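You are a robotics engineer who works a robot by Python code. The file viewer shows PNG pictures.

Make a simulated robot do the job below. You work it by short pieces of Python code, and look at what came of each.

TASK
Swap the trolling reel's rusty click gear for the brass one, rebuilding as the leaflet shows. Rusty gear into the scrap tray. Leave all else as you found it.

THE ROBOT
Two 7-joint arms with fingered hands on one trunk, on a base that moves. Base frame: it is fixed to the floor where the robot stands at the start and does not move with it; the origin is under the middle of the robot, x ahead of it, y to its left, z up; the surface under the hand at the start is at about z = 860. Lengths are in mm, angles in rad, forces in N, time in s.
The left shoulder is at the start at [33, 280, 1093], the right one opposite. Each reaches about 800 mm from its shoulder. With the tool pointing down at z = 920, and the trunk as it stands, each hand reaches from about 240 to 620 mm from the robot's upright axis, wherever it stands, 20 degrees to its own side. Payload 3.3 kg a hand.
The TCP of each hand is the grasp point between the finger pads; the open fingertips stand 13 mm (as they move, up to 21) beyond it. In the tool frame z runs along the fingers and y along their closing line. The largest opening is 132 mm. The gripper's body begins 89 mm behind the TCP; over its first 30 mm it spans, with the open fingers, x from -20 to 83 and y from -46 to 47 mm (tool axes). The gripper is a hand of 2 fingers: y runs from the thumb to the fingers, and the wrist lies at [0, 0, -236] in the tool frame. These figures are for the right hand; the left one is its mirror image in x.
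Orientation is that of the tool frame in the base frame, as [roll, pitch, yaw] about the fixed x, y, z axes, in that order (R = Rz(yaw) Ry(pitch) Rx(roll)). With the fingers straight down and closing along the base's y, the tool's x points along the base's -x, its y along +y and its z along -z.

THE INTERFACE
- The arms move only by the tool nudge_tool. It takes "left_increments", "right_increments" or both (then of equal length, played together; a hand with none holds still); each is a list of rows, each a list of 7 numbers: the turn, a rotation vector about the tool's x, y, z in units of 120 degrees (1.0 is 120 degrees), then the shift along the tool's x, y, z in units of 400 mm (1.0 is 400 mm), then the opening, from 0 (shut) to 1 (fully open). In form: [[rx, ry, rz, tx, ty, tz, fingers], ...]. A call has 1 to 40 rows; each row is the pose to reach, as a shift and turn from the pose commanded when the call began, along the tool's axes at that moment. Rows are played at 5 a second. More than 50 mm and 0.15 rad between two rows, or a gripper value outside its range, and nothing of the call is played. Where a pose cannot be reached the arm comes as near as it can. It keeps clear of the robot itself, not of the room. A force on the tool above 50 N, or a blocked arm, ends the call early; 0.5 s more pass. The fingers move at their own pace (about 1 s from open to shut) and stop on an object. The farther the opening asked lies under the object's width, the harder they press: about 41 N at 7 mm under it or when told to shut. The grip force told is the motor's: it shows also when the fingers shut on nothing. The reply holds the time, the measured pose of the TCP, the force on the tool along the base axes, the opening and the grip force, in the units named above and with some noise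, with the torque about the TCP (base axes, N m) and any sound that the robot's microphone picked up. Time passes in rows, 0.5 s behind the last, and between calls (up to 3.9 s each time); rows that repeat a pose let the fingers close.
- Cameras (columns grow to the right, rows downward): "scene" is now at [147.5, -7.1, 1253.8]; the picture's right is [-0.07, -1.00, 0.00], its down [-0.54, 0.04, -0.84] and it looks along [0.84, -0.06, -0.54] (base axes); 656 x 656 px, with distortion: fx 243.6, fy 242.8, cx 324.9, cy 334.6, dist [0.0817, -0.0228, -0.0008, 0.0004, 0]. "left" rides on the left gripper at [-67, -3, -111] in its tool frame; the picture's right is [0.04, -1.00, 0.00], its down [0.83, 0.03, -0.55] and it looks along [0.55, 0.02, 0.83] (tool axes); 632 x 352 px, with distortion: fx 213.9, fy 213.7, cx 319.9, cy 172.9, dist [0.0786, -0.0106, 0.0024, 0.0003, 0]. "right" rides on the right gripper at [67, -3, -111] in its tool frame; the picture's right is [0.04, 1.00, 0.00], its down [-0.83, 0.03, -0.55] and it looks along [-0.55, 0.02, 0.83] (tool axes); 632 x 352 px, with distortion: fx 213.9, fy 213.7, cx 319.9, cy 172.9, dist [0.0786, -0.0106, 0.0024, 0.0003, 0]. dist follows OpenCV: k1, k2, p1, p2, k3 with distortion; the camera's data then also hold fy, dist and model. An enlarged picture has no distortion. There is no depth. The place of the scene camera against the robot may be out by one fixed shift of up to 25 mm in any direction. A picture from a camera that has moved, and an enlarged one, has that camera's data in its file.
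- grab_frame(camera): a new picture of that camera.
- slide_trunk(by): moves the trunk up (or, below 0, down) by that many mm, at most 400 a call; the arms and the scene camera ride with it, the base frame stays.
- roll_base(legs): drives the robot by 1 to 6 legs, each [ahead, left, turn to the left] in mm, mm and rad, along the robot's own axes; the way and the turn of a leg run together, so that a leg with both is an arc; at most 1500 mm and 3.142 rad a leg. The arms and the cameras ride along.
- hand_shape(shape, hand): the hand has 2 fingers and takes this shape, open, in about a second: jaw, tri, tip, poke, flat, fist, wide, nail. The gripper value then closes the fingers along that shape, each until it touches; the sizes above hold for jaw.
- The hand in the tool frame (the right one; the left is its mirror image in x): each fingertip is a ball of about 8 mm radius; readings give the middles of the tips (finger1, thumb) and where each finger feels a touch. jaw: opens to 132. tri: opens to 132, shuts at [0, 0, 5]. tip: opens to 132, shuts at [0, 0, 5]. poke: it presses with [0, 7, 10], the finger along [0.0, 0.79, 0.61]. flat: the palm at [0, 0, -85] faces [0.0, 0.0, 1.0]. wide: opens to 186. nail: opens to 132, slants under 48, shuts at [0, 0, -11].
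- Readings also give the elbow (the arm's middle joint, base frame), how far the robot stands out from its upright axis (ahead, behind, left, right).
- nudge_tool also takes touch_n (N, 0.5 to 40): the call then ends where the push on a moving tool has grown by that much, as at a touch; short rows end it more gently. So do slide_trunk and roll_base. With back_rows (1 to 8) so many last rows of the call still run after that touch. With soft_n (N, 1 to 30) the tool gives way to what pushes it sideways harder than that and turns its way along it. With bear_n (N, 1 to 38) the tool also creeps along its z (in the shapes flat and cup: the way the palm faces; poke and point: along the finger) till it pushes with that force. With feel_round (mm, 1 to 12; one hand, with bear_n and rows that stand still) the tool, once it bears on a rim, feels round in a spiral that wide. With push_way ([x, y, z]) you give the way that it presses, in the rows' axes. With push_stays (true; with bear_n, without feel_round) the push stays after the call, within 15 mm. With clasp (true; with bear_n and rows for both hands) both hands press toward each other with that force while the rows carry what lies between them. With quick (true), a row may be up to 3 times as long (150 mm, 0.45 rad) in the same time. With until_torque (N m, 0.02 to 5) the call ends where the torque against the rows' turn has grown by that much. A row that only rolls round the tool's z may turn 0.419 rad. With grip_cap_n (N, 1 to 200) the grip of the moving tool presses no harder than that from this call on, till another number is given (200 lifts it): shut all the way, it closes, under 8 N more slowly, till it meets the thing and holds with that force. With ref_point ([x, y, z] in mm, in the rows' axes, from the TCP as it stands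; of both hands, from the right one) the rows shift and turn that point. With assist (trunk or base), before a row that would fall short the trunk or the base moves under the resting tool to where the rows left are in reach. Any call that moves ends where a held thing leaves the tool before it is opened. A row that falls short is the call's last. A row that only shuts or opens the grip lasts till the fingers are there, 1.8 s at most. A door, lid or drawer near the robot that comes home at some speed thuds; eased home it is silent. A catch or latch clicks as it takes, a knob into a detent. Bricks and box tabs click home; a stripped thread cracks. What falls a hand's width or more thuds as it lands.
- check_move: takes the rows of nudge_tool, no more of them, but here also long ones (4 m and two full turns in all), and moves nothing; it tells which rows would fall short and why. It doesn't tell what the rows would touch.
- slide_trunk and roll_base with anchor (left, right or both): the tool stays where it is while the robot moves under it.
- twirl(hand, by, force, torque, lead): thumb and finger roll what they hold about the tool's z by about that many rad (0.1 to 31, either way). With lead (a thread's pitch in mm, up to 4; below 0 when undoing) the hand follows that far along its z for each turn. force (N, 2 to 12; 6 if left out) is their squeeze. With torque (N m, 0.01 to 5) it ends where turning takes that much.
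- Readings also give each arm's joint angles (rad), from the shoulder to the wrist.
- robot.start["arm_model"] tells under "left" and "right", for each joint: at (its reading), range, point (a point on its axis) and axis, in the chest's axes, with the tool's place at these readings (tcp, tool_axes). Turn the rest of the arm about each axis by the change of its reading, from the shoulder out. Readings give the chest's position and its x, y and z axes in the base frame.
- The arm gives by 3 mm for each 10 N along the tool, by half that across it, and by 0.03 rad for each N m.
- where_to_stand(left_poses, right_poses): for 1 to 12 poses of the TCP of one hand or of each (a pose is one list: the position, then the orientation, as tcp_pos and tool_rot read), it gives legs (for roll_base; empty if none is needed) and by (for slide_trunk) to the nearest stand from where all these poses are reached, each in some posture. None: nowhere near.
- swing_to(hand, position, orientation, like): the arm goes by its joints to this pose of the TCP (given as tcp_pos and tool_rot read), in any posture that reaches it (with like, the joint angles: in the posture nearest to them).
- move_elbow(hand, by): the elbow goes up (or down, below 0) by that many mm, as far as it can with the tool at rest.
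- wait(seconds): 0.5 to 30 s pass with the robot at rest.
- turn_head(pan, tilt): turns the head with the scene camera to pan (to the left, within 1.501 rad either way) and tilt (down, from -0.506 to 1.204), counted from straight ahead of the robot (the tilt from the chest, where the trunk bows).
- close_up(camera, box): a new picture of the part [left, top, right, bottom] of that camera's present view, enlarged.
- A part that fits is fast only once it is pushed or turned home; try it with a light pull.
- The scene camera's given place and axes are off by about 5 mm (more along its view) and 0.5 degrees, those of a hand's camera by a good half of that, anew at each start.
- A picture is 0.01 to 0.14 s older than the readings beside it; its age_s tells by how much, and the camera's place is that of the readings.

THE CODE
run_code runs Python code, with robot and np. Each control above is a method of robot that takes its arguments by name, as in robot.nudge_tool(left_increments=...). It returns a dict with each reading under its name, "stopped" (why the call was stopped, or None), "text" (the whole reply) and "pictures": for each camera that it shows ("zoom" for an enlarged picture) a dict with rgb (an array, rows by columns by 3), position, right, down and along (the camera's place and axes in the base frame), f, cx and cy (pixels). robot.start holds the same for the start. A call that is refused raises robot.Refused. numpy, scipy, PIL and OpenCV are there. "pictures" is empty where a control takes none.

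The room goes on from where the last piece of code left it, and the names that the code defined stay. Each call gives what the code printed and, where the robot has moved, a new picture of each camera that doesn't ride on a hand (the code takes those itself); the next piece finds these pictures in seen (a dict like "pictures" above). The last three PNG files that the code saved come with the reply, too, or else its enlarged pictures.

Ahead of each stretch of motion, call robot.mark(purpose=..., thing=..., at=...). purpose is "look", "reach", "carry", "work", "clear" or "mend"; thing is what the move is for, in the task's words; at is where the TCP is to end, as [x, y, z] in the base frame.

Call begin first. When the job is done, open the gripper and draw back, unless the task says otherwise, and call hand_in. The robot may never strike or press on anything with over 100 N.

Request:
begin()

```text
The code runs in /workdir/runs/start0.
clock: 0.0
left_tcp_pos: [346.4, 219.3, 1082.6]
left_tool_rot: [3.14, -0.002, 3.141]
left_wrist_force: [0.9, -0.4, 0.1]
left_moment: [0.0, -0.04, 0.0]
left_gripper_width: 132.0
left_finger_force: 0.0
left_shape: jaw
left_fingertips: [[-0.1, 73.9, 4.9], [0.1, -74.5, 5.2]]
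left_joint angles: [2.768, 0.319, -2.119, 1.66, -1.461, 1.031, -2.058]
left_elbow: [168.4, 349.9, 1343.4]
right_tcp_pos: [382.9, -142.0, 1028.3]
right_tool_rot: [-3.14, -0.002, 3.14]
right_wrist_force: [0.2, 0.3, 0.9]
right_moment: [-0.01, -0.01, -0.03]
right_gripper_width: 132.2
right_finger_force: 0.0
right_shape: jaw
right_fingertips: [[0.7, 74.2, 4.8], [0.3, -74.0, 5.0]]
right_joint angles: [2.492, 0.161, -1.93, 1.51, -1.461, 0.85, 1.239]
right_elbow: [232.1, -300.0, 1306.1]
trunk travel left (down, up): [-375.0, 386.0]
robot x, y, heading: [-1.4, -0.6, -0.001]
stands out: [437.0, 280.0, 419.0, 366.0]
chest position: [16.6, 0.2, 1092.1]
chest axes: [[0.9978, 0.0, -0.067], [0.0, 1.0, -0.0003], [0.067, 0.0003, 0.9978]]
head pan, tilt: [-0.066, 0.571]
at 0 s; pictures: scene
```

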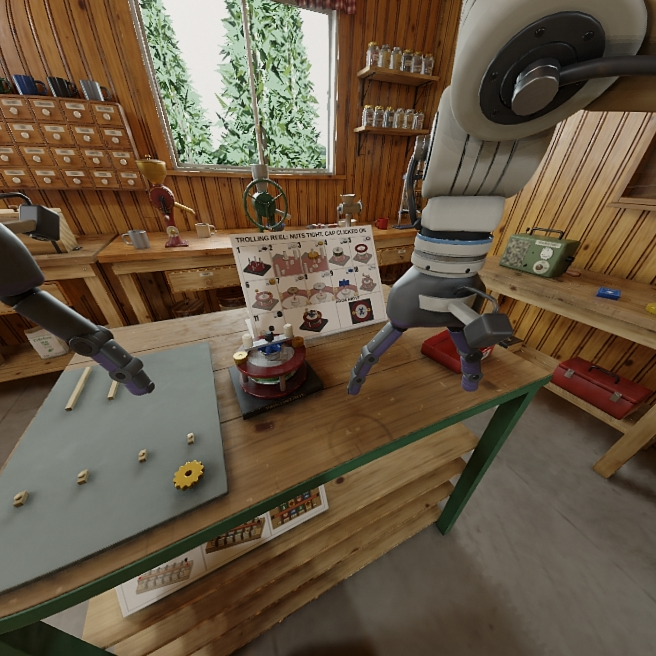

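```python
print(robot.start.keys())
print(robot.start['text'] if 'text' in robot.start else '')
r=robot.close_up(camera='scene',box=[225,215,395,355])
print(r['text'])
r=robot.close_up(camera='scene',box=[220,315,330,425])
r=robot.close_up(camera='scene',box=[0,330,240,570])
```

```text
dict_keys(['stopped', 'text', 'clock', 'left_tcp_pos', 'left_tool_rot', 'left_wrist_force', 'left_moment', 'left_gripper_width', 'left_finger_force', 'left_shape', 'left_fingertips', 'left_joint angles', 'left_elbow', 'right_tcp_pos', 'right_tool_rot', 'right_wrist_force', 'right_moment', 'right_gripper_width', 'right_finger_force', 'right_shape', 'right_fingertips', 'right_joint angles', 'right_elbow', 'trunk travel left (down, up)', 'robot x, y, heading', 'stands out', 'chest position', 'chest axes', 'head pan, tilt', 'pictures', 'arm_model'])
clock: 0.0
left_tcp_pos: [346.4, 219.3, 1082.6]
left_tool_rot: [3.14, -0.002, 3.141]
left_wrist_force: [0.9, -0.4, 0.1]
left_moment: [0.0, -0.04, 0.0]
left_gripper_width: 132.0
left_finger_force: 0.0
left_shape: jaw
left_fingertips: [[-0.1, 73.9, 4.9], [0.1, -74.5, 5.2]]
left_joint angles: [2.768, 0.319, -2.119, 1.66, -1.461, 1.031, -2.058]
left_elbow: [168.4, 349.9, 1343.4]
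right_tcp_pos: [382.9, -142.0, 1028.3]
right_tool_rot: [-3.14, -0.002, 3.14]
right_wrist_force: [0.2, 0.3, 0.9]
right_moment: [-0.01, -0.01, -0.03]
right_gripper_width: 132.2
right_finger_force: 0.0
right_shape: jaw
right_fingertips: [[0.7, 74.2, 4.8], [0.3, -74.0, 5.0]]
right_joint angles: [2.492, 0.161, -1.93, 1.51, -1.461, 0.85, 1.239]
right_elbow: [232.1, -300.0, 1306.1]
trunk travel left (down, up): [-375.0, 386.0]
robot x, y, heading: [-1.4, -0.6, -0.001]
stands out: [437.0, 280.0, 419.0, 366.0]
chest position: [16.6, 0.2, 1092.1]
chest axes: [[0.9978, 0.0, -0.067], [0.0, 1.0, -0.0003], [0.067, 0.0003, 0.9978]]
head pan, tilt: [-0.066, 0.571]
3.90 times; it has an f, cx and cy of its own
at 0 s; pictures: 002_zoom.png, 003_zoom.png, 004_zoom.png
```

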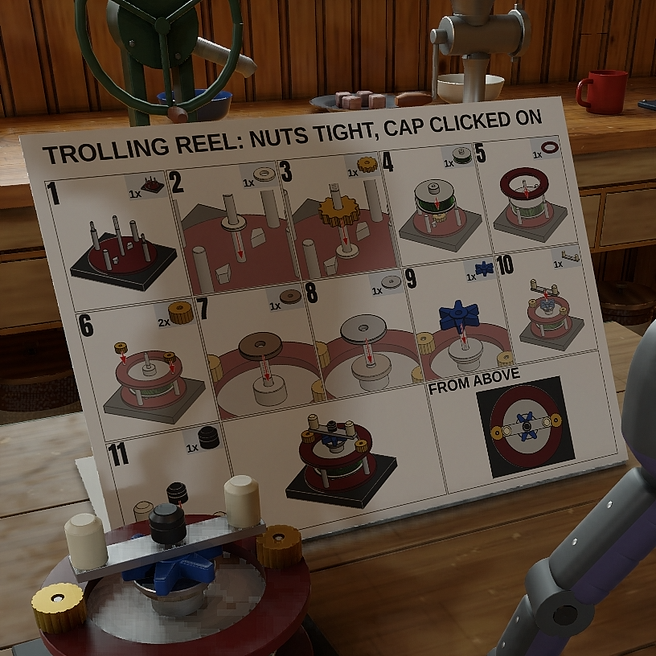

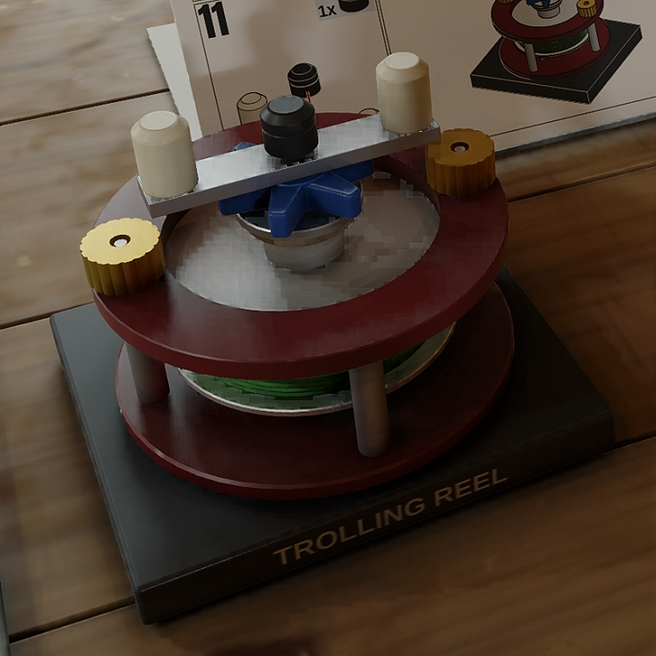

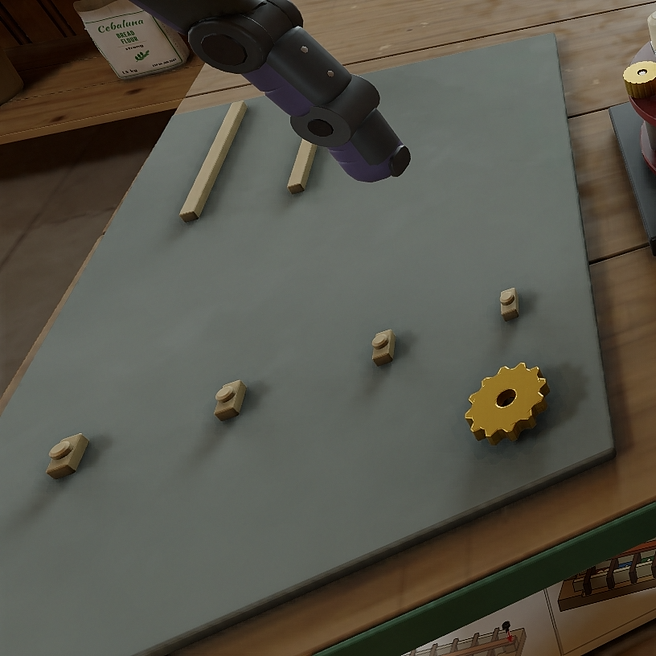

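```python
r=robot.close_up(camera='scene',box=[232,232,302,302])
r=robot.close_up(camera='scene',box=[275,228,345,298])
r=robot.close_up(camera='scene',box=[318,228,388,298])
```

```text
at 0 s; pictures: 005_zoom.png, 006_zoom.png, 007_zoom.png
```

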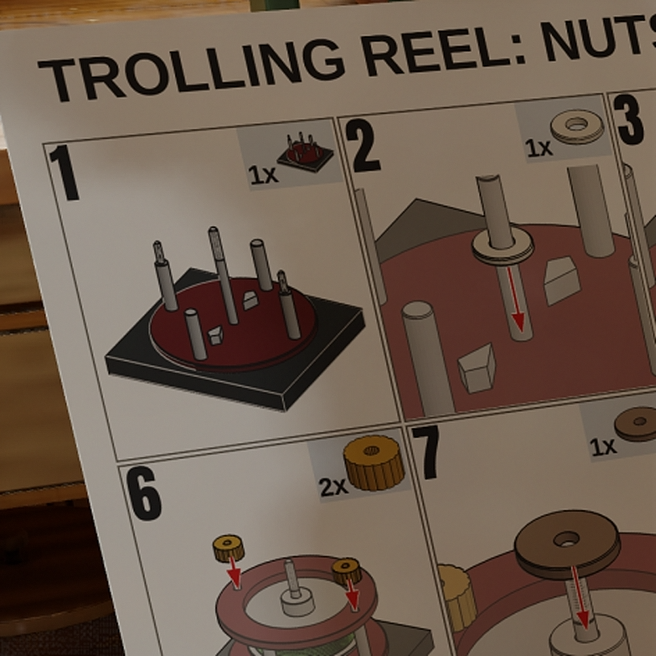

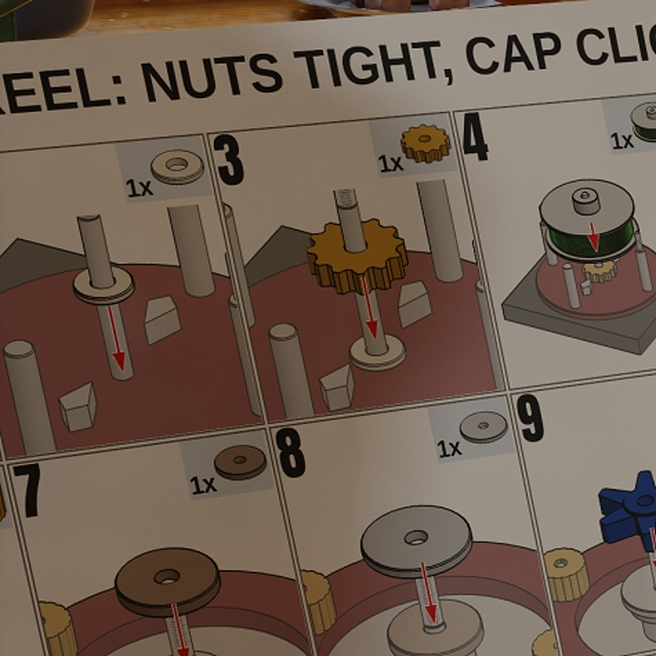

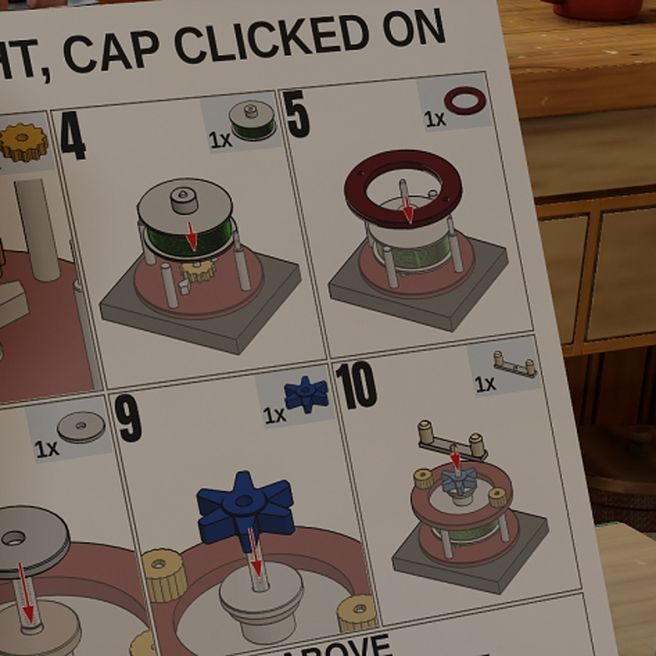

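```python
r=robot.close_up(camera='scene',box=[240,275,310,345])
r=robot.close_up(camera='scene',box=[285,270,355,340])
r=robot.close_up(camera='scene',box=[322,262,392,332])
```

```text
at 0 s; pictures: 008_zoom.png, 009_zoom.png, 010_zoom.png
```

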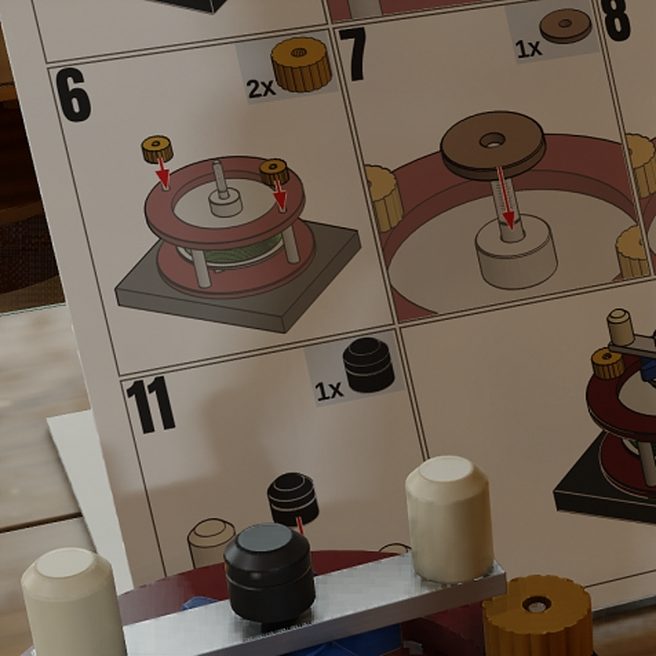

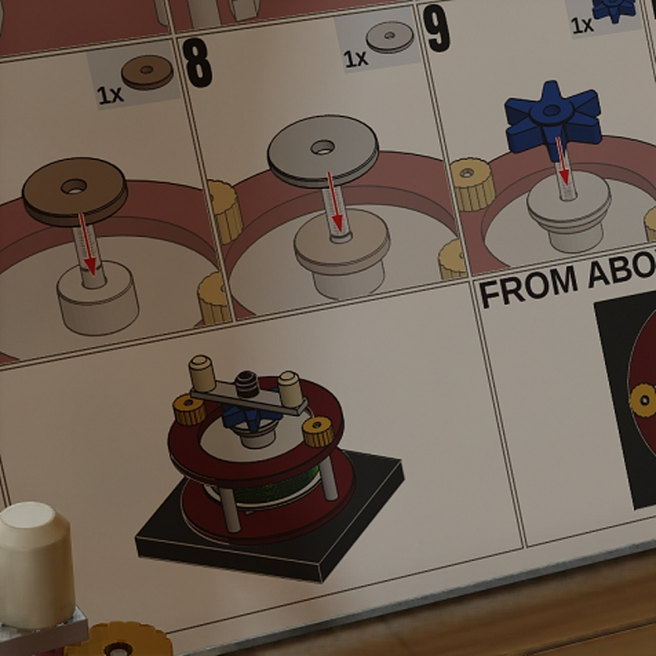

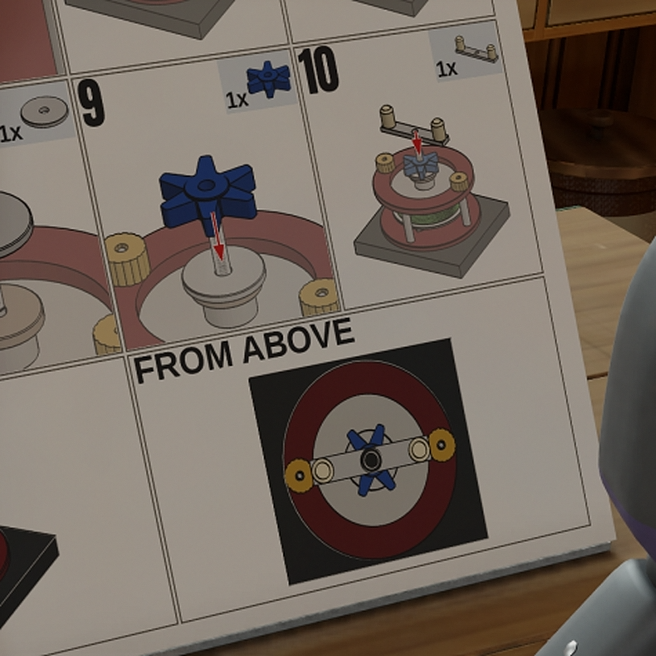

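```python
from PIL import Image
def sv(p,name,s=2):
    im=Image.fromarray(p['rgb']); im=im.resize((im.width*s,im.height*s),Image.LANCZOS); im.save(name)
L0=robot.grab_frame(camera='left')['pictures']['left']
R0=robot.grab_frame(camera='right')['pictures']['right']
S0=robot.grab_frame(camera='scene')['pictures']['scene']
sv(L0,'l.png');sv(R0,'r.png');sv(S0,'s.png')
print({k:v for k,v in L0.items() if k!='rgb'})
print({k:v for k,v in S0.items() if k!='rgb'})
print(robot.start['arm_model'])
```

```text
{'position': array([ 413.1,  216.2, 1193.8]), 'right': array([-4.020e-02, -9.992e-01,  5.000e-04]), 'down': array([-0.8322,  0.0337,  0.5535]), 'along': array([-0.5531,  0.0218, -0.8329]), 'f': 213.9, 'cx': 319.9, 'cy': 172.9, 'fy': 213.7, 'dist': array([ 0.0786, -0.0106,  0.0024,  0.0003,  0.    ]), 'model': 'radial', 'age_s': 0.023}
{'position': array([ 147.5,   -7.1, 1253.8]), 'right': array([-6.570e-02, -9.978e-01,  6.000e-04]), 'down': array([-0.5415,  0.0352, -0.84  ]), 'along': array([ 0.8381, -0.0555, -0.5426]), 'f': 243.6, 'cx': 324.9, 'cy': 334.6, 'fy': 242.8, 'dist': array([ 0.0817, -0.0228, -0.0008,  0.0004,  0.    ]), 'model': 'radial', 'age_s': 0.022}
{'left': {'at': [2.76862, 0.31957, -2.1197, 1.66051, -1.46154, 1.03114, -2.05705], 'range': [[-1.15192, 2.96706], [-0.40143, 2.56563], [-2.56563, 2.56563], [0.03491, 2.51327], [-1.46608, 1.46608], [-2.00713, 2.00713], [-3.00197, 3.00197]], 'point': [[16.1, 213.8, 0.8], [16.1, 279.8, 0.9], [46.0, 307.3, 78.2], [132.4, 348.3, 260.4], [252.5, 189.8, 281.9], [308.5, 218.2, 249.4], [312.4, 218.2, 194.5]], 'axis': [[0.0, -1.0, -0.0003], [-0.9325, -0.0001, 0.3611], [-0.3428, -0.3138, -0.8855], [0.7364, 0.4955, -0.4607], [-0.3937, -0.2399, -0.8874], [-0.4666, 0.8839, -0.032], [-0.0693, -0.0005, 0.9976]], 'slides': [False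, False, False, False, False, False, False], 'tcp': [324.9, 218.3, 13.6], 'tool_axes': [[-0.9976, -0.0004, -0.0693], [-0.0005, 1.0, 0.0004], [0.0693, 0.0005, -0.9976]]}, 'right': {'at': [2.49233, 0.1597, -1.93068, 1.51006, -1.46119, 0.84963, 1.23849], 'range': [[-1.15192, 2.96706], [-0.40143, 2.56563], [-2.56563, 2.56563], [0.03491, 2.51327], [-1.46608, 1.46608], [-2.00713, 2.00713], [-3.00197, 3.00197]], 'point': [[16.1, -214.5, 0.7], [16.1, -280.6, 0.7], [68.0, -294.5, 69.5], [199.6, -300.8, 227.6], [296.2, -126.2, 241.2], [349.5, -143.6, 198.1], [353.3, -143.6, 143.3]], 'axis': [[0.0, -1.0, -0.0003], [0.7987, 0.0002, -0.6018], [0.5941, -0.1594, 0.7884], [-0.7138, 0.3474, 0.6081], [0.5705, -0.2152, 0.7926], [0.3257, 0.9452, 0.0222], [0.0694, -0.0005, -0.9976]], 'slides': [False, False, False, False, False, False, False], 'tcp': [365.9, -143.7, -37.7], 'tool_axes': [[-0.9976, 0.0003, -0.0694], [0.0003, 1.0, -0.0005], [0.0694, -0.0005, -0.9976]]}}
at 0 s; pictures: l.png, r.png, s.png
```

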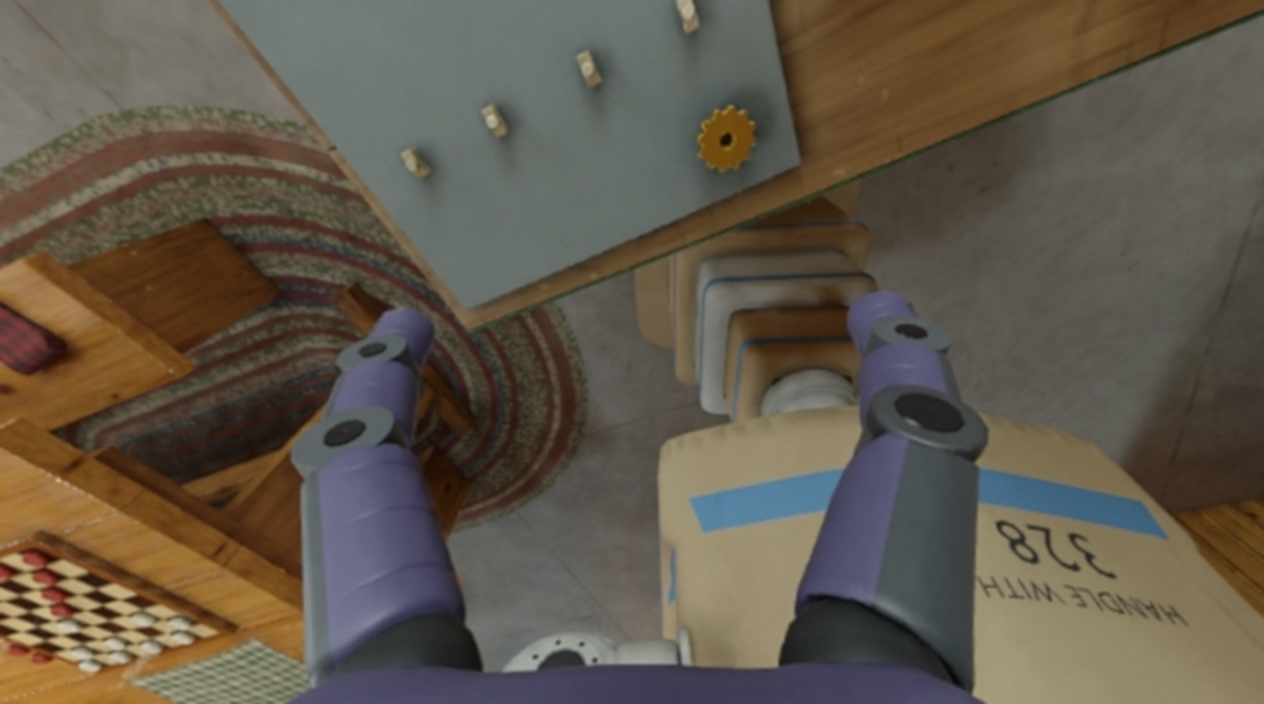

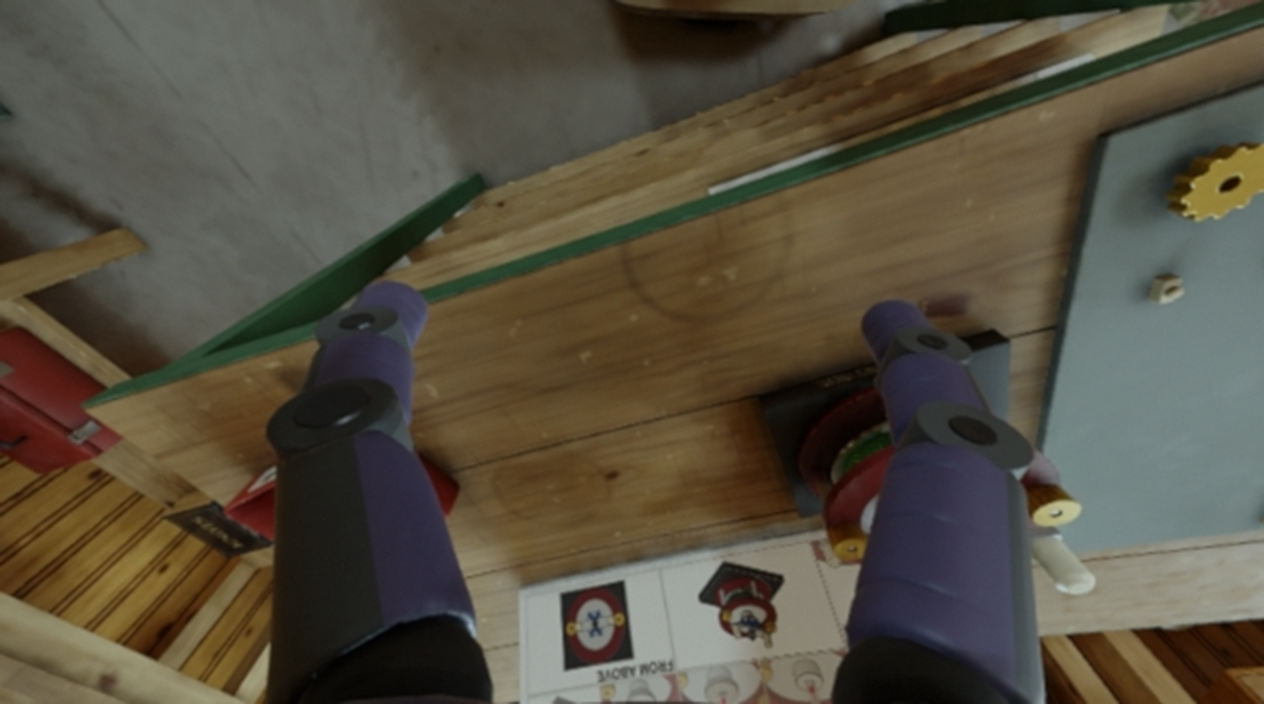

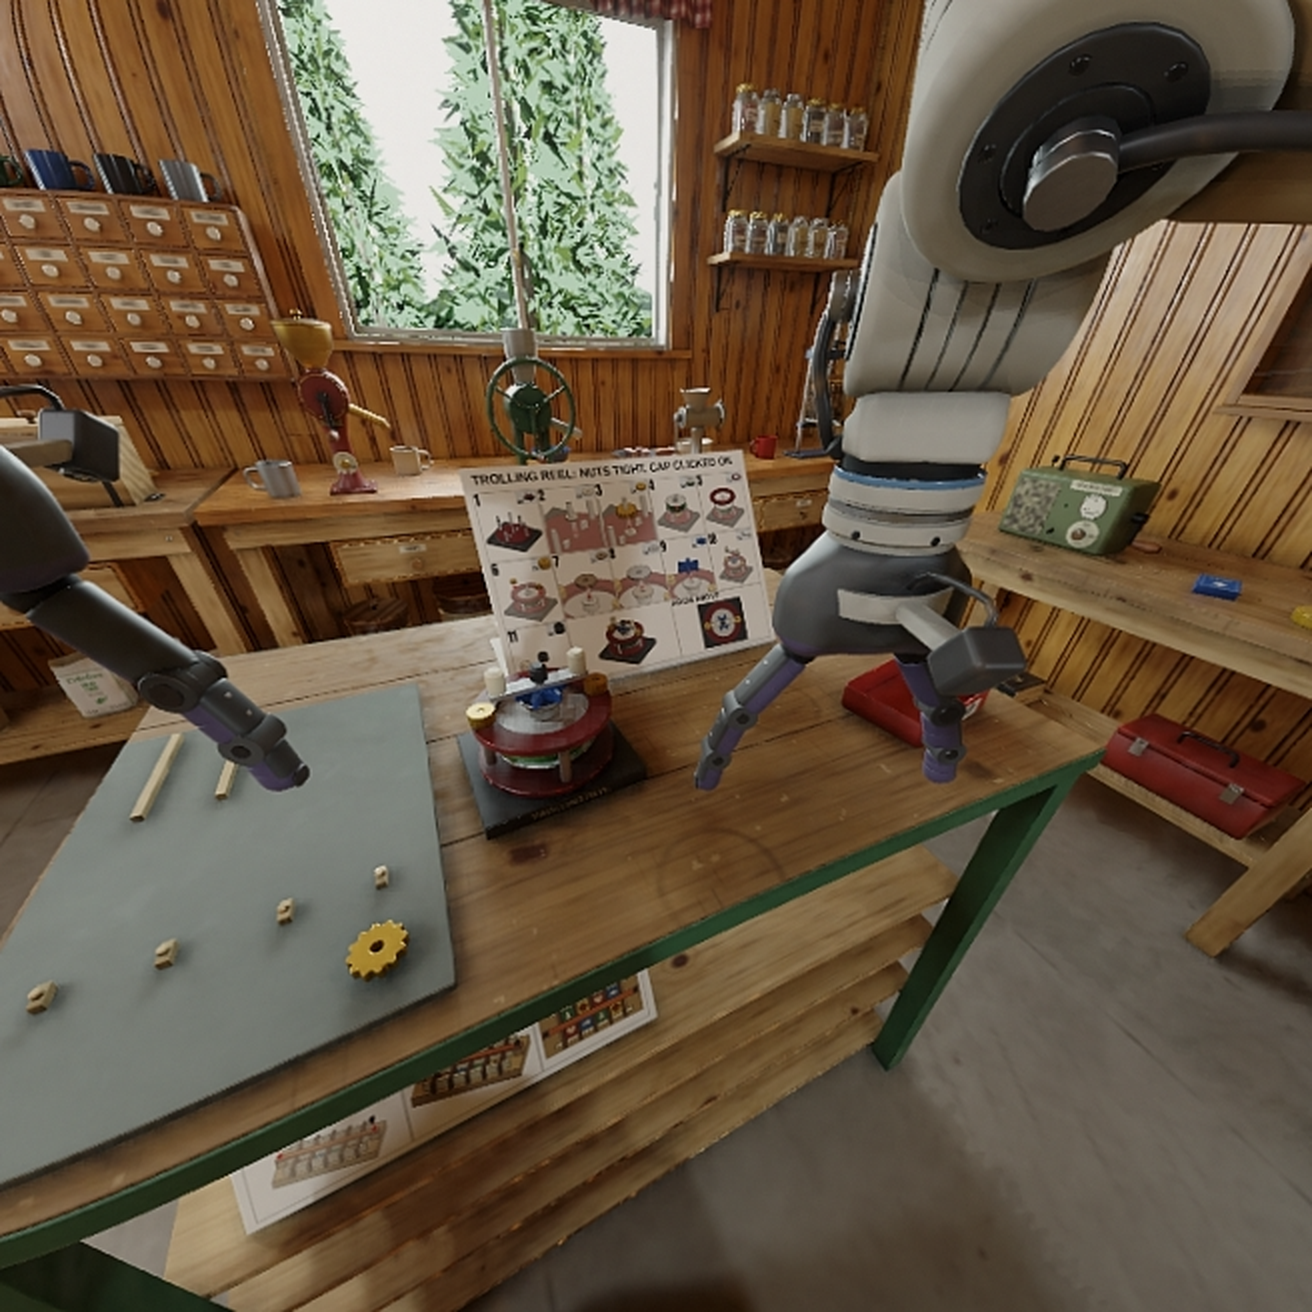

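```python
import cv2
from scipy.spatial.transform import Rotation as Rot
def ray(p,u,v):
    fy=p.get('fy',p['f'])
    if 'dist' in p and p['dist'] is not None and np.any(p['dist']):
        K=np.array([[p['f'],0,p['cx']],[0,fy,p['cy']],[0,0,1]])
        x,y=cv2.undistortPointsIter(np.array([[[u,v]]],float),K,np.array(p['dist']),None,None,(3,100,1e-9))[0,0]
    else:
        x,y=(u-p['cx'])/p['f'],(v-p['cy'])/fy
    d=x*np.array(p['right'])+y*np.array(p['down'])+np.array(p['along'])
    return np.array(p['position'],float),d/np.linalg.norm(d)
def onz(p,u,v,z):
    o,d=ray(p,u,v); return o+d*(z-o[2])/d[2]
def proj(p,X):
    X=np.atleast_2d(np.array(X,float))-p['position']
    c=np.stack([X@p['right'],X@p['down'],X@p['along']],1)
    K=np.array([[p['f'],0,p['cx']],[0,p.get('fy',p['f']),p['cy']],[0,0,1]])
    d=np.array(p['dist']) if 'dist' in p else np.zeros(5)
    uv,_=cv2.projectPoints(c,np.zeros(3),np.zeros(3),K,d)
    return uv[:,0,:].squeeze()
def tri(*obs):
    A=np.zeros((3,3));b=np.zeros(3);R=[]
    for p,u,v in obs:
        o,d=ray(p,u,v);M=np.eye(3)-np.outer(d,d);A+=M;b+=M@o;R.append((o,M))
    X=np.linalg.solve(A,b)
    return X,[round(float(np.linalg.norm(M@(X-o))),1) for o,M in R]
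def zoom(cam,box,name=None):
    r=robot.close_up(camera=cam,box=[int(b) for b in box]); p=r['pictures']['zoom']
    if name: Image.fromarray(p['rgb']).save(name)
    return p
np.set_printoptions(precision=1,suppress=True)
Zs1=zoom('scene',[125,410,225,510])
Zl1=zoom('left',[280,0,420,100])
Zr1=zoom('right',[520,50,632,170])
for z in (Zs1,Zl1,Zr1): print({k:(v if k!='rgb' else v.shape) for k,v in z.items()})
```

```text
{'position': array([ 147.5,   -7.1, 1253.8]), 'right': array([-0.1, -1. ,  0. ]), 'down': array([-0.5,  0. , -0.8]), 'along': array([ 0.8, -0.1, -0.5]), 'f': 1653.8, 'cx': 1303.2, 'cy': -492.3, 'age_s': 0.022, 'rgb': (656, 656, 3)}
{'position': array([ 413.1,  216.2, 1193.8]), 'right': array([-0., -1.,  0.]), 'down': array([-0.8,  0. ,  0.6]), 'along': array([-0.6,  0. , -0.8]), 'f': 791.0, 'cx': 208.0, 'cy': 615.5, 'age_s': 0.023, 'rgb': (351, 632, 3)}
{'position': array([ 317. , -147.7, 1140.1]), 'right': array([-0.,  1., -0.]), 'down': array([0.8, 0. , 0.6]), 'along': array([ 0.6,  0. , -0.8]), 'f': 668.1, 'cx': -337.0, 'cy': 360.8, 'age_s': 0.019, 'rgb': (351, 632, 3)}
at 0 s; pictures: 014_zoom.png, 015_zoom.png, 016_zoom.png
```

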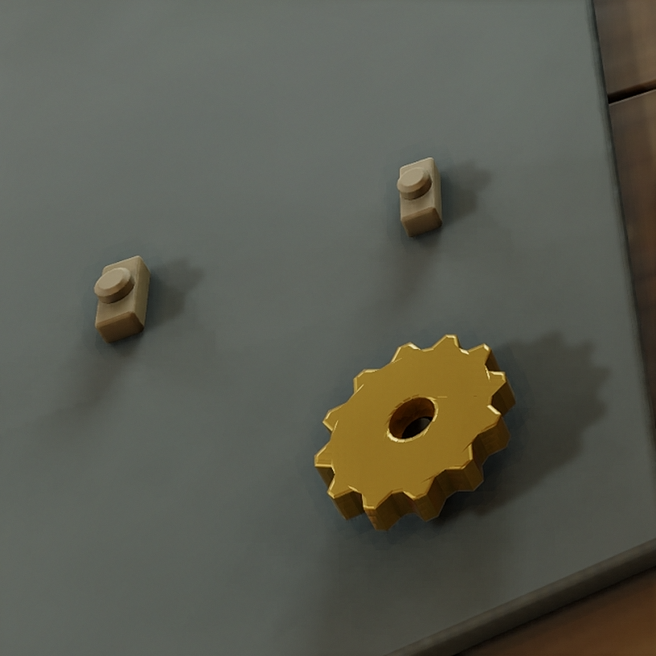

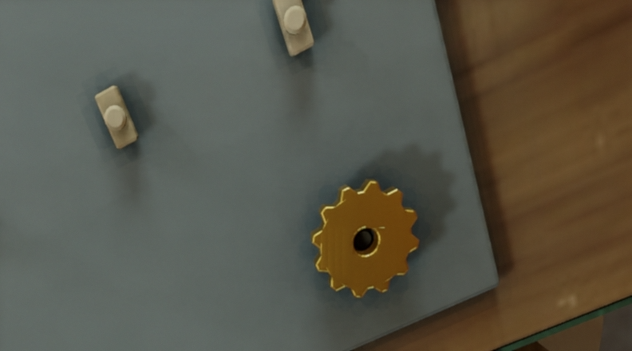

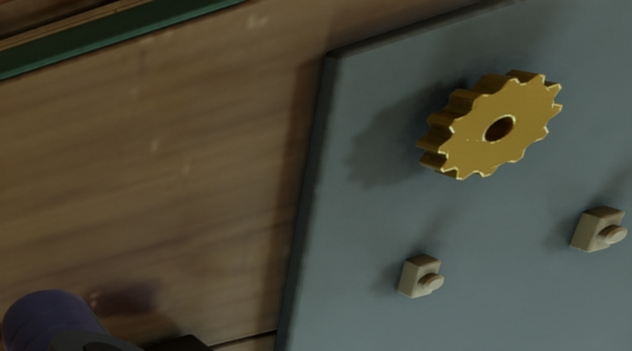

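```python
pts={'gear':[(Zs1,412.5,419),(Zl1,366.5,241),(Zr1,499.5,129)],
'stud1':[(Zs1,412.5,179.5),(Zl1,294,18),(Zr1,433.5,283)],
'stud2':[(Zs1,111.5,281.5),(Zl1,114.5,116.5),(Zr1,616.5,235)],
'matcorner':[(Zl1,498,284),(Zr1,334,57)]}
for k,o in pts.items():
    print(k,tri(*o), 'hands only',tri(*o[-2:]))
Zs2=zoom('scene',[225,315,325,415])
Zr2=zoom('right',[365,160,565,310])
Zs3=zoom('scene',[410,310,530,400])
```

```text
gear (array([364.7, 168. , 885.2]), [10.7, 6.7, 5.7]) hands only (array([367.7, 161.6, 887.9]), [1.3, 1.3])
stud1 (array([430.1, 194.1, 879.5]), [10.6, 6.2, 6.0]) hands only (array([432.4, 187.7, 881.8]), [1.6, 1.6])
stud2 (array([405.5, 254.6, 879.7]), [11.1, 6.9, 5.7]) hands only (array([408.1, 247.1, 882.3]), [1.2, 1.2])
matcorner (array([348.1, 105.8, 867.5]), [2.2, 2.2]) hands only (array([348.1, 105.8, 867.5]), [2.2, 2.2])
at 0 s; pictures: 017_zoom.png, 018_zoom.png, 019_zoom.png
```

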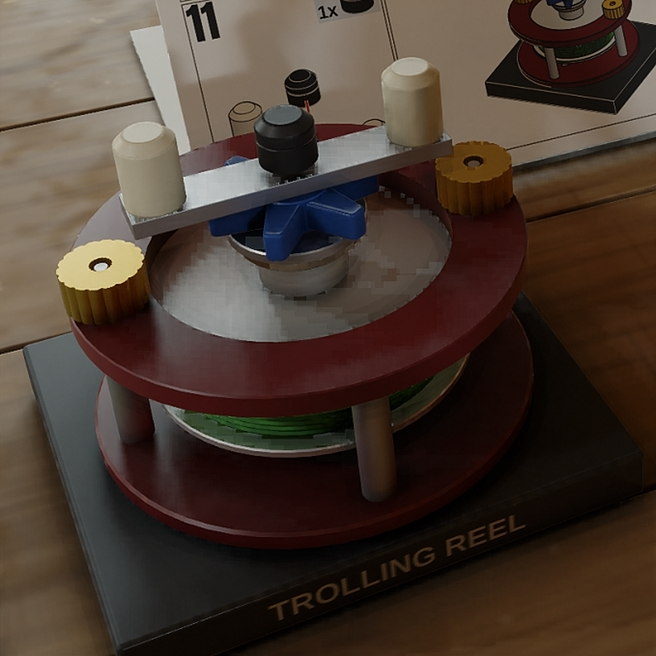

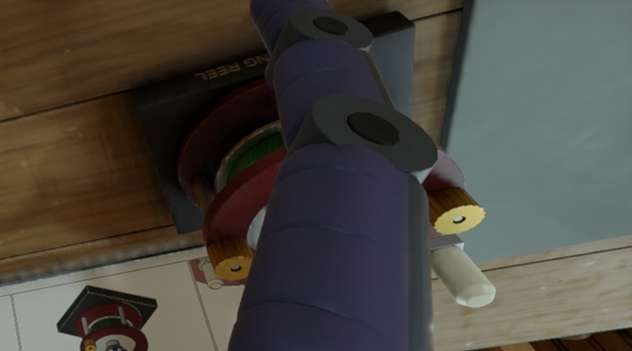

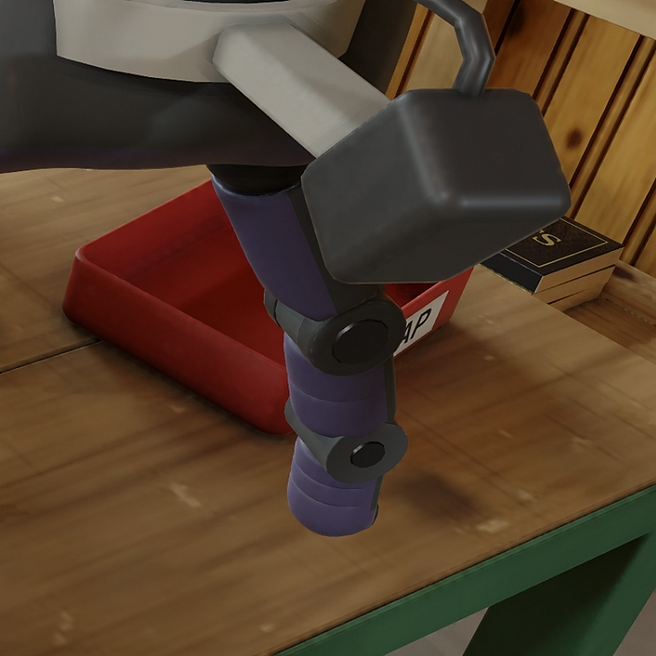

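```python
from scipy.optimize import least_squares
def adj(p,t,w=None):
    q=dict(p); q['position']=np.array(p['position'])+t
    if w is not None:
        R=Rot.from_rotvec(w).as_matrix()
        for k in('right','down','along'): q[k]=R@np.array(p[k])
    return q
obs={'gear':[('s',Zs1,412.5,419),('l',Zl1,366.5,241),('r',Zr1,499.5,129)],
'stud1':[('s',Zs1,412.5,179.5),('l',Zl1,294,18),('r',Zr1,433.5,283)],
'stud2':[('s',Zs1,111.5,281.5),('l',Zl1,114.5,116.5),('r',Zr1,616.5,235)],
'nutL':[('s',Zs2,100.5,266),('r',Zr2,459.5,218.5)],
'nutR':[('s',Zs2,474,162),('r',Zr2,234,268.5)],
'knobL':[('s',Zs2,143,135),('r',Zr2,479,298)],
}
def res(x,ret=False):
    P={'s':(x[0:3],x[3:6]),'l':(x[6:9],x[9:12]),'r':(x[12:15],x[15:18])}
    out=[];XX={}
    for k,o in obs.items():
        oo=[(adj(p,*P[c]),u,v) for c,p,u,v in o]
        X,_=tri(*oo);XX[k]=X
        for p,u,v in oo: out+=list((proj(p,X)-[u,v])/1.0)
    out+=list(x[0:3]/15)+list(x[3:6]/0.006)+list(x[6:9]/2)+list(x[9:12]/0.004)+list(x[12:15]/2)+list(x[15:18]/0.004)
    return XX if ret else np.array(out)
s=least_squares(res,np.zeros(18),x_scale=[1,1,1,.002,.002,.002]*3)
print(s.x[0:3],s.x[3:6]*1000,s.x[6:9],s.x[9:12]*1000,s.x[12:15],s.x[15:]*1000,s.cost)
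print(res(s.x,True))
sx=s.x
SS=lambda p: adj(p,sx[0:3],sx[3:6])
for n,(u,v) in dict(fl=(121,646),fr=(641,450),bl=(23,349)).items():
    print(n,[onz(SS(Zs2),u,v,z) for z in (875,880)])
```

```text
[12.1 -9.  -3.9] [-9.8 -4.4  3.5] [ 0.8 -0.3  1.5] [-0.4 -1.   0.6] [-1.   0.4 -1.5] [ 2.4  3.3 -0.9] 4.8294787387167295
{'gear': array([367.2, 161.2, 887.7]), 'stud1': array([432.2, 187.6, 881.4]), 'stud2': array([407.9, 247.4, 881.7]), 'nutL': array([547.1, 120.5, 958.4]), 'nutR': array([599.9,  12. , 957.1]), 'knobL': array([555.2, 103.3, 998.8])}
fl [array([476.5, 113.3, 875. ]), array([472.3, 111.6, 880. ])]
fr [array([548.4, -40.5, 875. ]), array([543.2, -40.2, 880. ])]
bl [array([610.4, 176. , 875. ]), array([604.4, 173.5, 880. ])]
at 0 s; pictures: none, as the robot has not moved
```

```python
from PIL import ImageDraw
def circ(c,r,z,n=90):
    t=np.linspace(0,2*np.pi,n);return np.stack([c[0]+r*np.cos(t),c[1]+r*np.sin(t),z+0*t],1)
def overlay(p,curves,name,s=2,crop=None,gain=1.0,pts=()):
    a=np.clip(255*(p['rgb']/255.)**(1/gain),0,255).astype(np.uint8)
    im=Image.fromarray(a); im=im.resize((im.width*s,im.height*s),Image.BICUBIC); d=ImageDraw.Draw(im)
    cols=['cyan','yellow','magenta','lime','red','white']
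    for i,c in enumerate(curves):
        uv=(proj(p,c)+0.5)*s
        d.line([tuple(x) for x in uv],fill=cols[i%6],width=1)
    for X in pts:
        u,v=(proj(p,X)+0.5)*s; d.line([(u-6,v),(u+6,v)],fill='red'); d.line([(u,v-6),(u,v+6)],fill='red')
    if crop: im=im.crop([int(c*s) for c in crop])
    im.save(name)
C=np.array([573.5,66.2])
P=SS(Zs2)
def zat(p,u,v,c):
    o,d=ray(p,u,v); t=((np.array(c)[:2]-o[:2])@d[:2])/(d[:2]@d[:2]); X=o+t*d; return X
print('cap top',zat(P,284,115,C))
print('knobR',onz(P,410,68,998.8))
overlay(P,[],'a.png',s=2,gain=1.5)
overlay(P,[],'b.png',s=4,gain=1.6,crop=[100,40,460,330])
```

```text
cap top [573.5  66.3 993.1]
knobR [590.   29.3 998.8]
at 0 s; pictures: a.png, b.png
```

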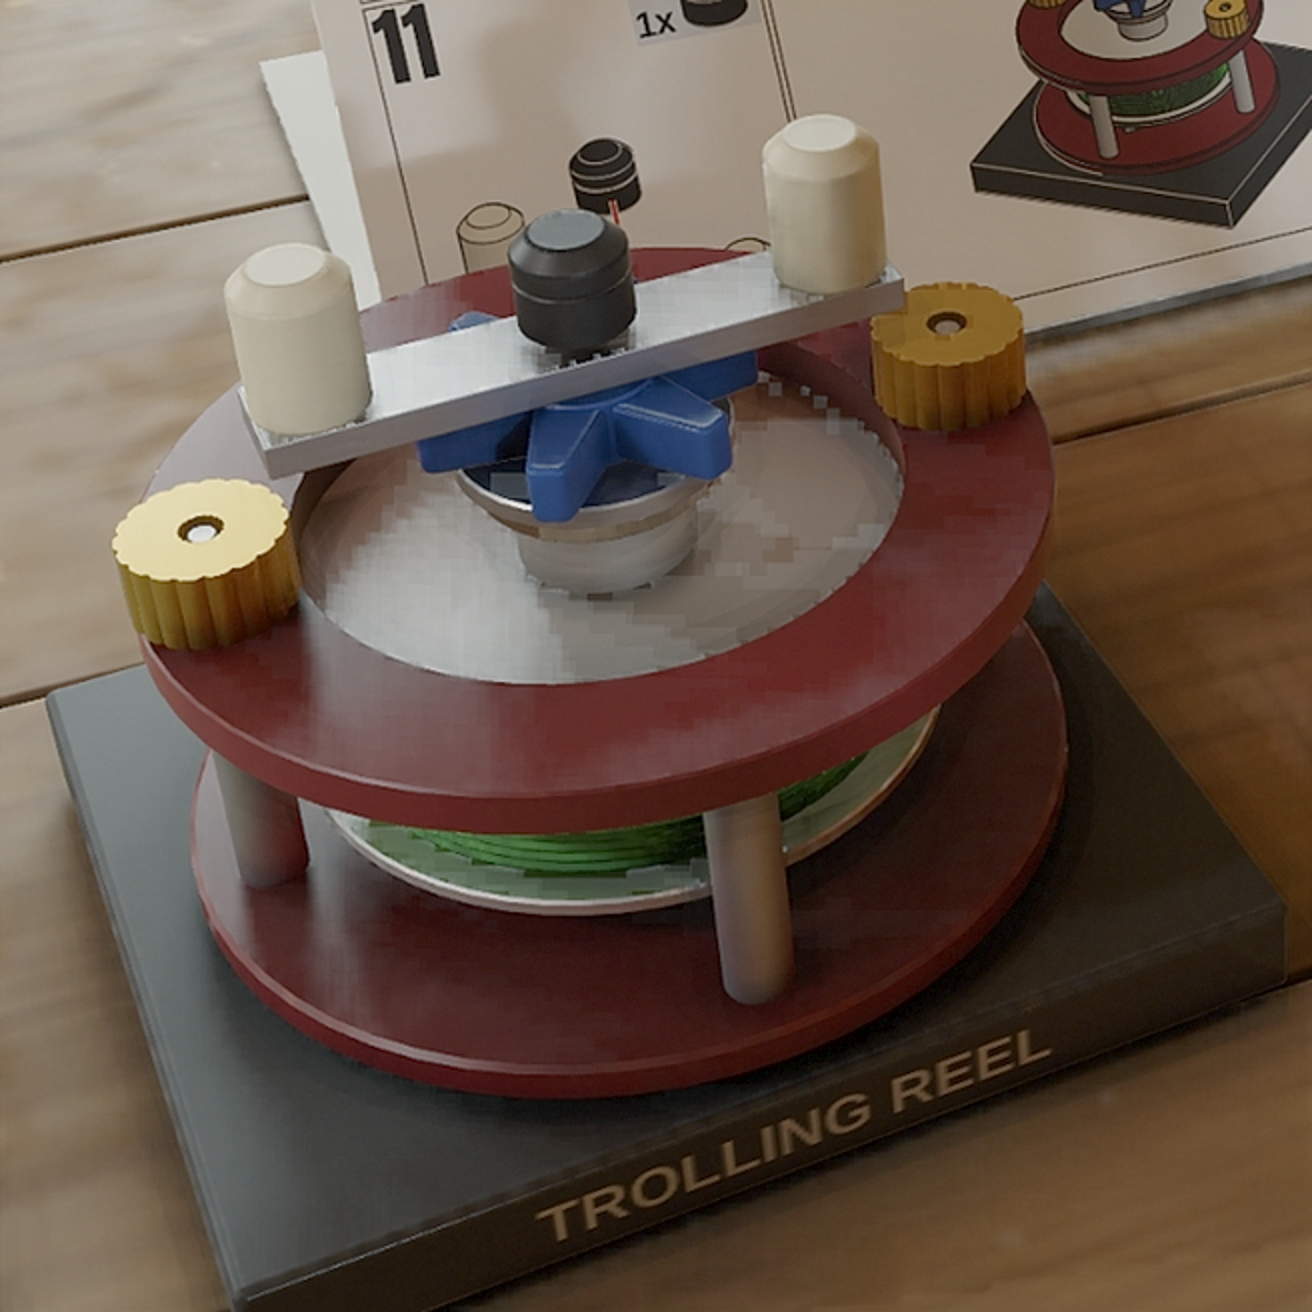

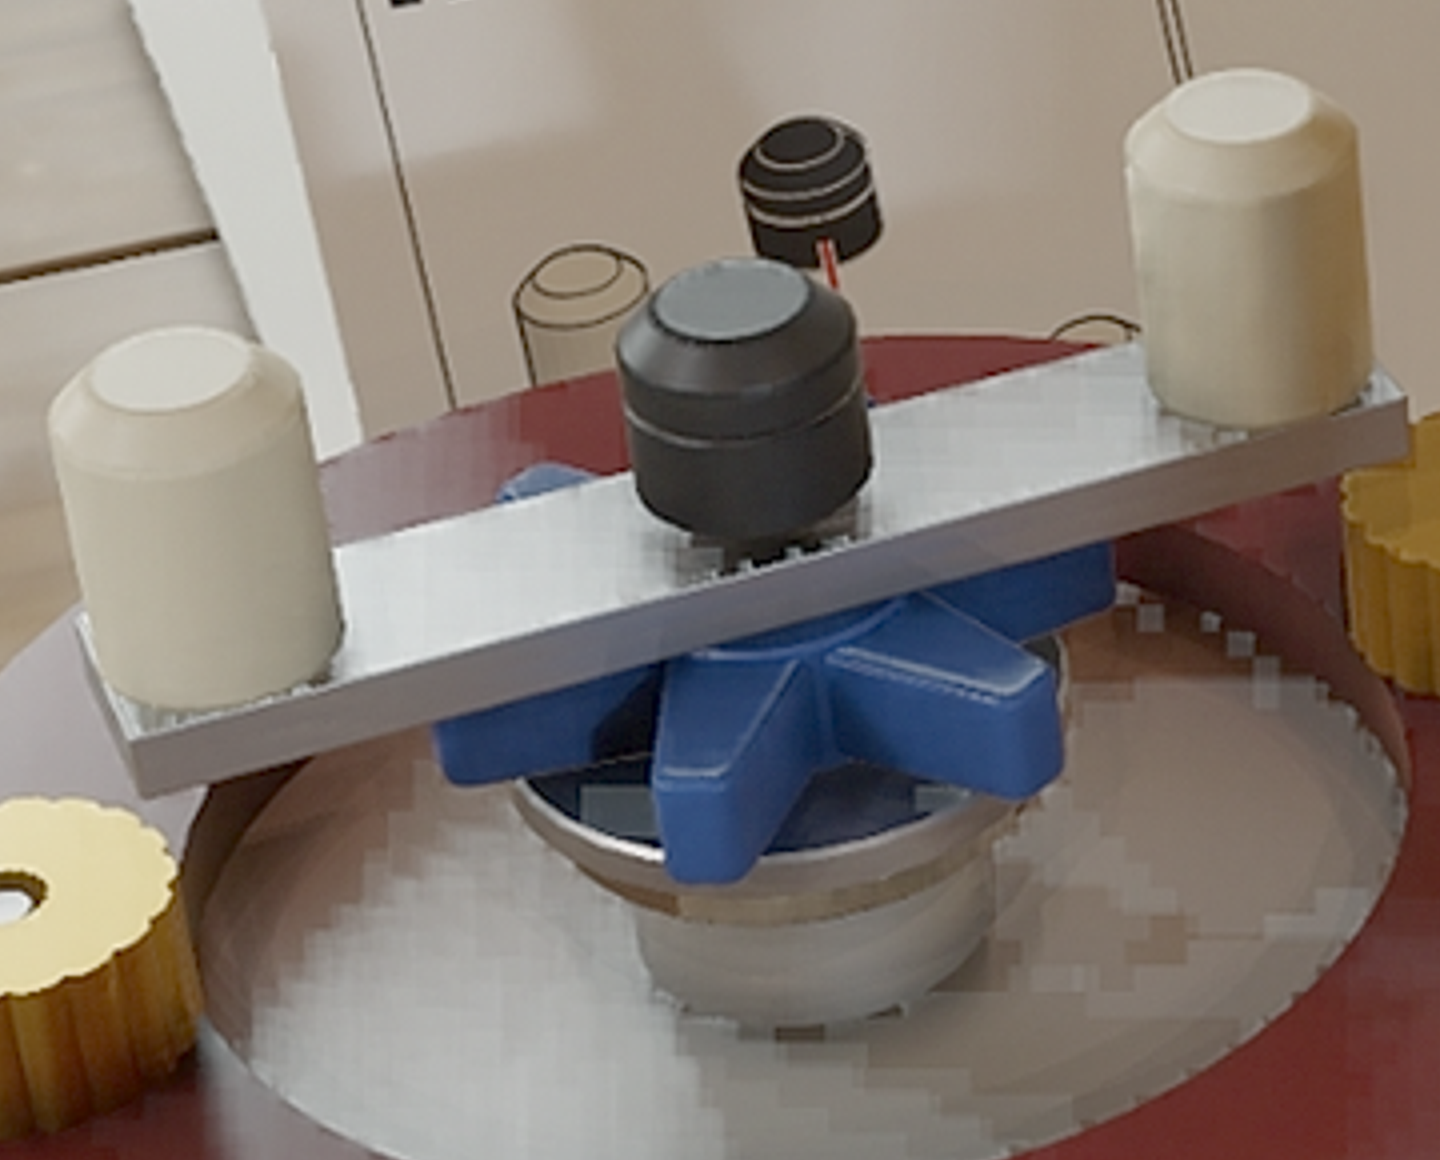

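```python
def fitc(p,uv,c=None,z=None,r=None,z0=950,c0=None):
    uv=np.array(uv,float)
    def un(x):
        x=list(x)
        cc=np.array(c) if c is not None else np.array([x.pop(0),x.pop(0)])
        zz=z if z is not None else x.pop(0)
        rr=r if r is not None else x.pop(0)
        return cc,zz,rr
    def f(x):
        cc,zz,rr=un(x)
        return [np.linalg.norm(onz(p,u,v,zz)[:2]-cc)-rr for u,v in uv]
    zi=z if z is not None else z0
    m=np.mean([onz(p,u,v,zi)[:2] for u,v in uv],0) if c0 is None else c0
    x0=([] if c is not None else list(m))+([] if z is not None else [z0])+([] if r is not None else [20])
    s=least_squares(f,x0); cc,zz,rr=un(s.x)
    return cc,round(float(zz),1),round(float(rr),2),round(float(np.sqrt(np.mean(s.fun**2))),2)
A=lambda l:(np.array(l)+.5)/2-.5
B=lambda l:(np.array(l)+.5)/4-.5+[100,40]
print('ring in top',fitc(P,A([(905,470),(850,575),(700,660),(550,684),(400,662),(320,615),(860,385),(310,478)]),c=C))
print('ring in top free',fitc(P,A([(905,470),(850,575),(700,660),(550,684),(400,662),(320,615),(860,385),(310,478)])))
print('ring out top',fitc(P,A([(1055,480),(1000,600),(800,745),(550,798),(300,765),(170,680),(650,248),(420,290),(200,420)]),c=C))
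print('ring out bot',fitc(P,A([(550,833),(300,797),(800,782),(1000,642)]),c=C,r=70))
print('lower plate top',fitc(P,A([(1065,720),(1000,890),(800,1025),(570,1068),(350,1030),(215,920),(195,800)]),c=C,z0=885))
print('spool low flange',fitc(P,A([(330,815),(420,878),(580,905),(700,893),(850,820),(930,725)]),c=C,z0=900))
print('steel washer top',fitc(P,B([(518,785),(570,832),(650,860),(780,862),(900,840),(1063,660)]),c=C,z0=960))
print('steel washer bot',fitc(P,B([(580,860),(650,890),(780,893),(900,868)]),c=C,r=20))
print('brown bot',fitc(P,B([(620,895),(680,917),(780,925),(900,902),(980,855)]),c=C,z0=950))
print('hub bot',fitc(P,B([(640,960),(690,1008),(800,1024),(900,1002),(990,930)]),c=C,z0=940))
print('cap top',fitc(P,B([(654,305),(730,260),(808,290),(735,338)]),c=C,z0=990))
print('cap shoulder',fitc(P,B([(617,350),(660,390),(740,400),(820,375),(857,325)]),c=C,z0=990))
print('cap bottom',fitc(P,B([(638,495),(680,530),(760,541),(840,510),(872,465)]),c=C,z0=980))
print('nutL top',fitc(P,A([(113,545),(140,575),(200,580),(260,560),(290,520),(270,487),(210,479),(150,497)]),z=958))
print('nutR top',fitc(P,A([(872,335),(900,360),(950,366),(1005,348),(1024,318),(995,290),(950,283)]),z=958))
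for z in (972,975,978):
    print(z,[onz(P,*q,z) for q in B([(78,617),(132,740),(1404,397)])])
for z in (966,970): print([onz(P,*q,z)[:2]-C for q in B([(690,778),(1025,690),(530,470)])])
```

```text
ring in top (array([573.5,  66.2]), 944.7, 47.44, 0.55)
ring in top free (array([159.6, -16.1]), 1249.8, 0.0, 0.0)
ring out top (array([573.5,  66.2]), 944.5, 71.5, 0.52)
ring out bot (array([573.5,  66.2]), 936.2, 70.0, 0.36)
lower plate top (array([573.5,  66.2]), 890.9, 71.48, 0.19)
spool low flange (array([573.5,  66.2]), 904.6, 51.69, 0.37)
steel washer top (array([573.5,  66.2]), 956.4, 21.62, 0.39)
steel washer bot (array([573.5,  66.2]), 952.3, 20.0, 0.59)
brown bot (array([573.5,  66.2]), 948.3, 18.31, 0.19)
hub bot (array([573.5,  66.2]), 935.6, 14.45, 0.23)
cap top (array([573.5,  66.2]), 993.4, 5.66, 0.34)
cap shoulder (array([573.5,  66.2]), 990.1, 8.88, 0.28)
cap bottom (array([573.5,  66.2]), 977.4, 8.76, 0.41)
nutL top (array([548.6, 120.7]), 958.0, 12.66, 0.09)
nutR top (array([598.3,  12.2]), 958.0, 12.36, 0.13)
972 [array([564.8, 116.6, 972. ]), array([548.7, 109.3, 972. ]), array([590.7,  18.4, 972. ])]
975 [array([560.4, 115.2, 975. ]), array([544.5, 107.9, 975. ]), array([586.,  18., 975.])]
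978 [array([556. , 113.7, 978. ]), array([540.3, 106.6, 978. ]), array([581.4,  17.7, 978. ])]
[array([-23.3,   3.6]), array([-13.2, -20.2]), array([19. , 21.9])]
[array([-28.8,   2.4]), array([-18.8, -21. ]), array([12.9, 20.4])]
at 0 s; pictures: none, as the robot has not moved
```

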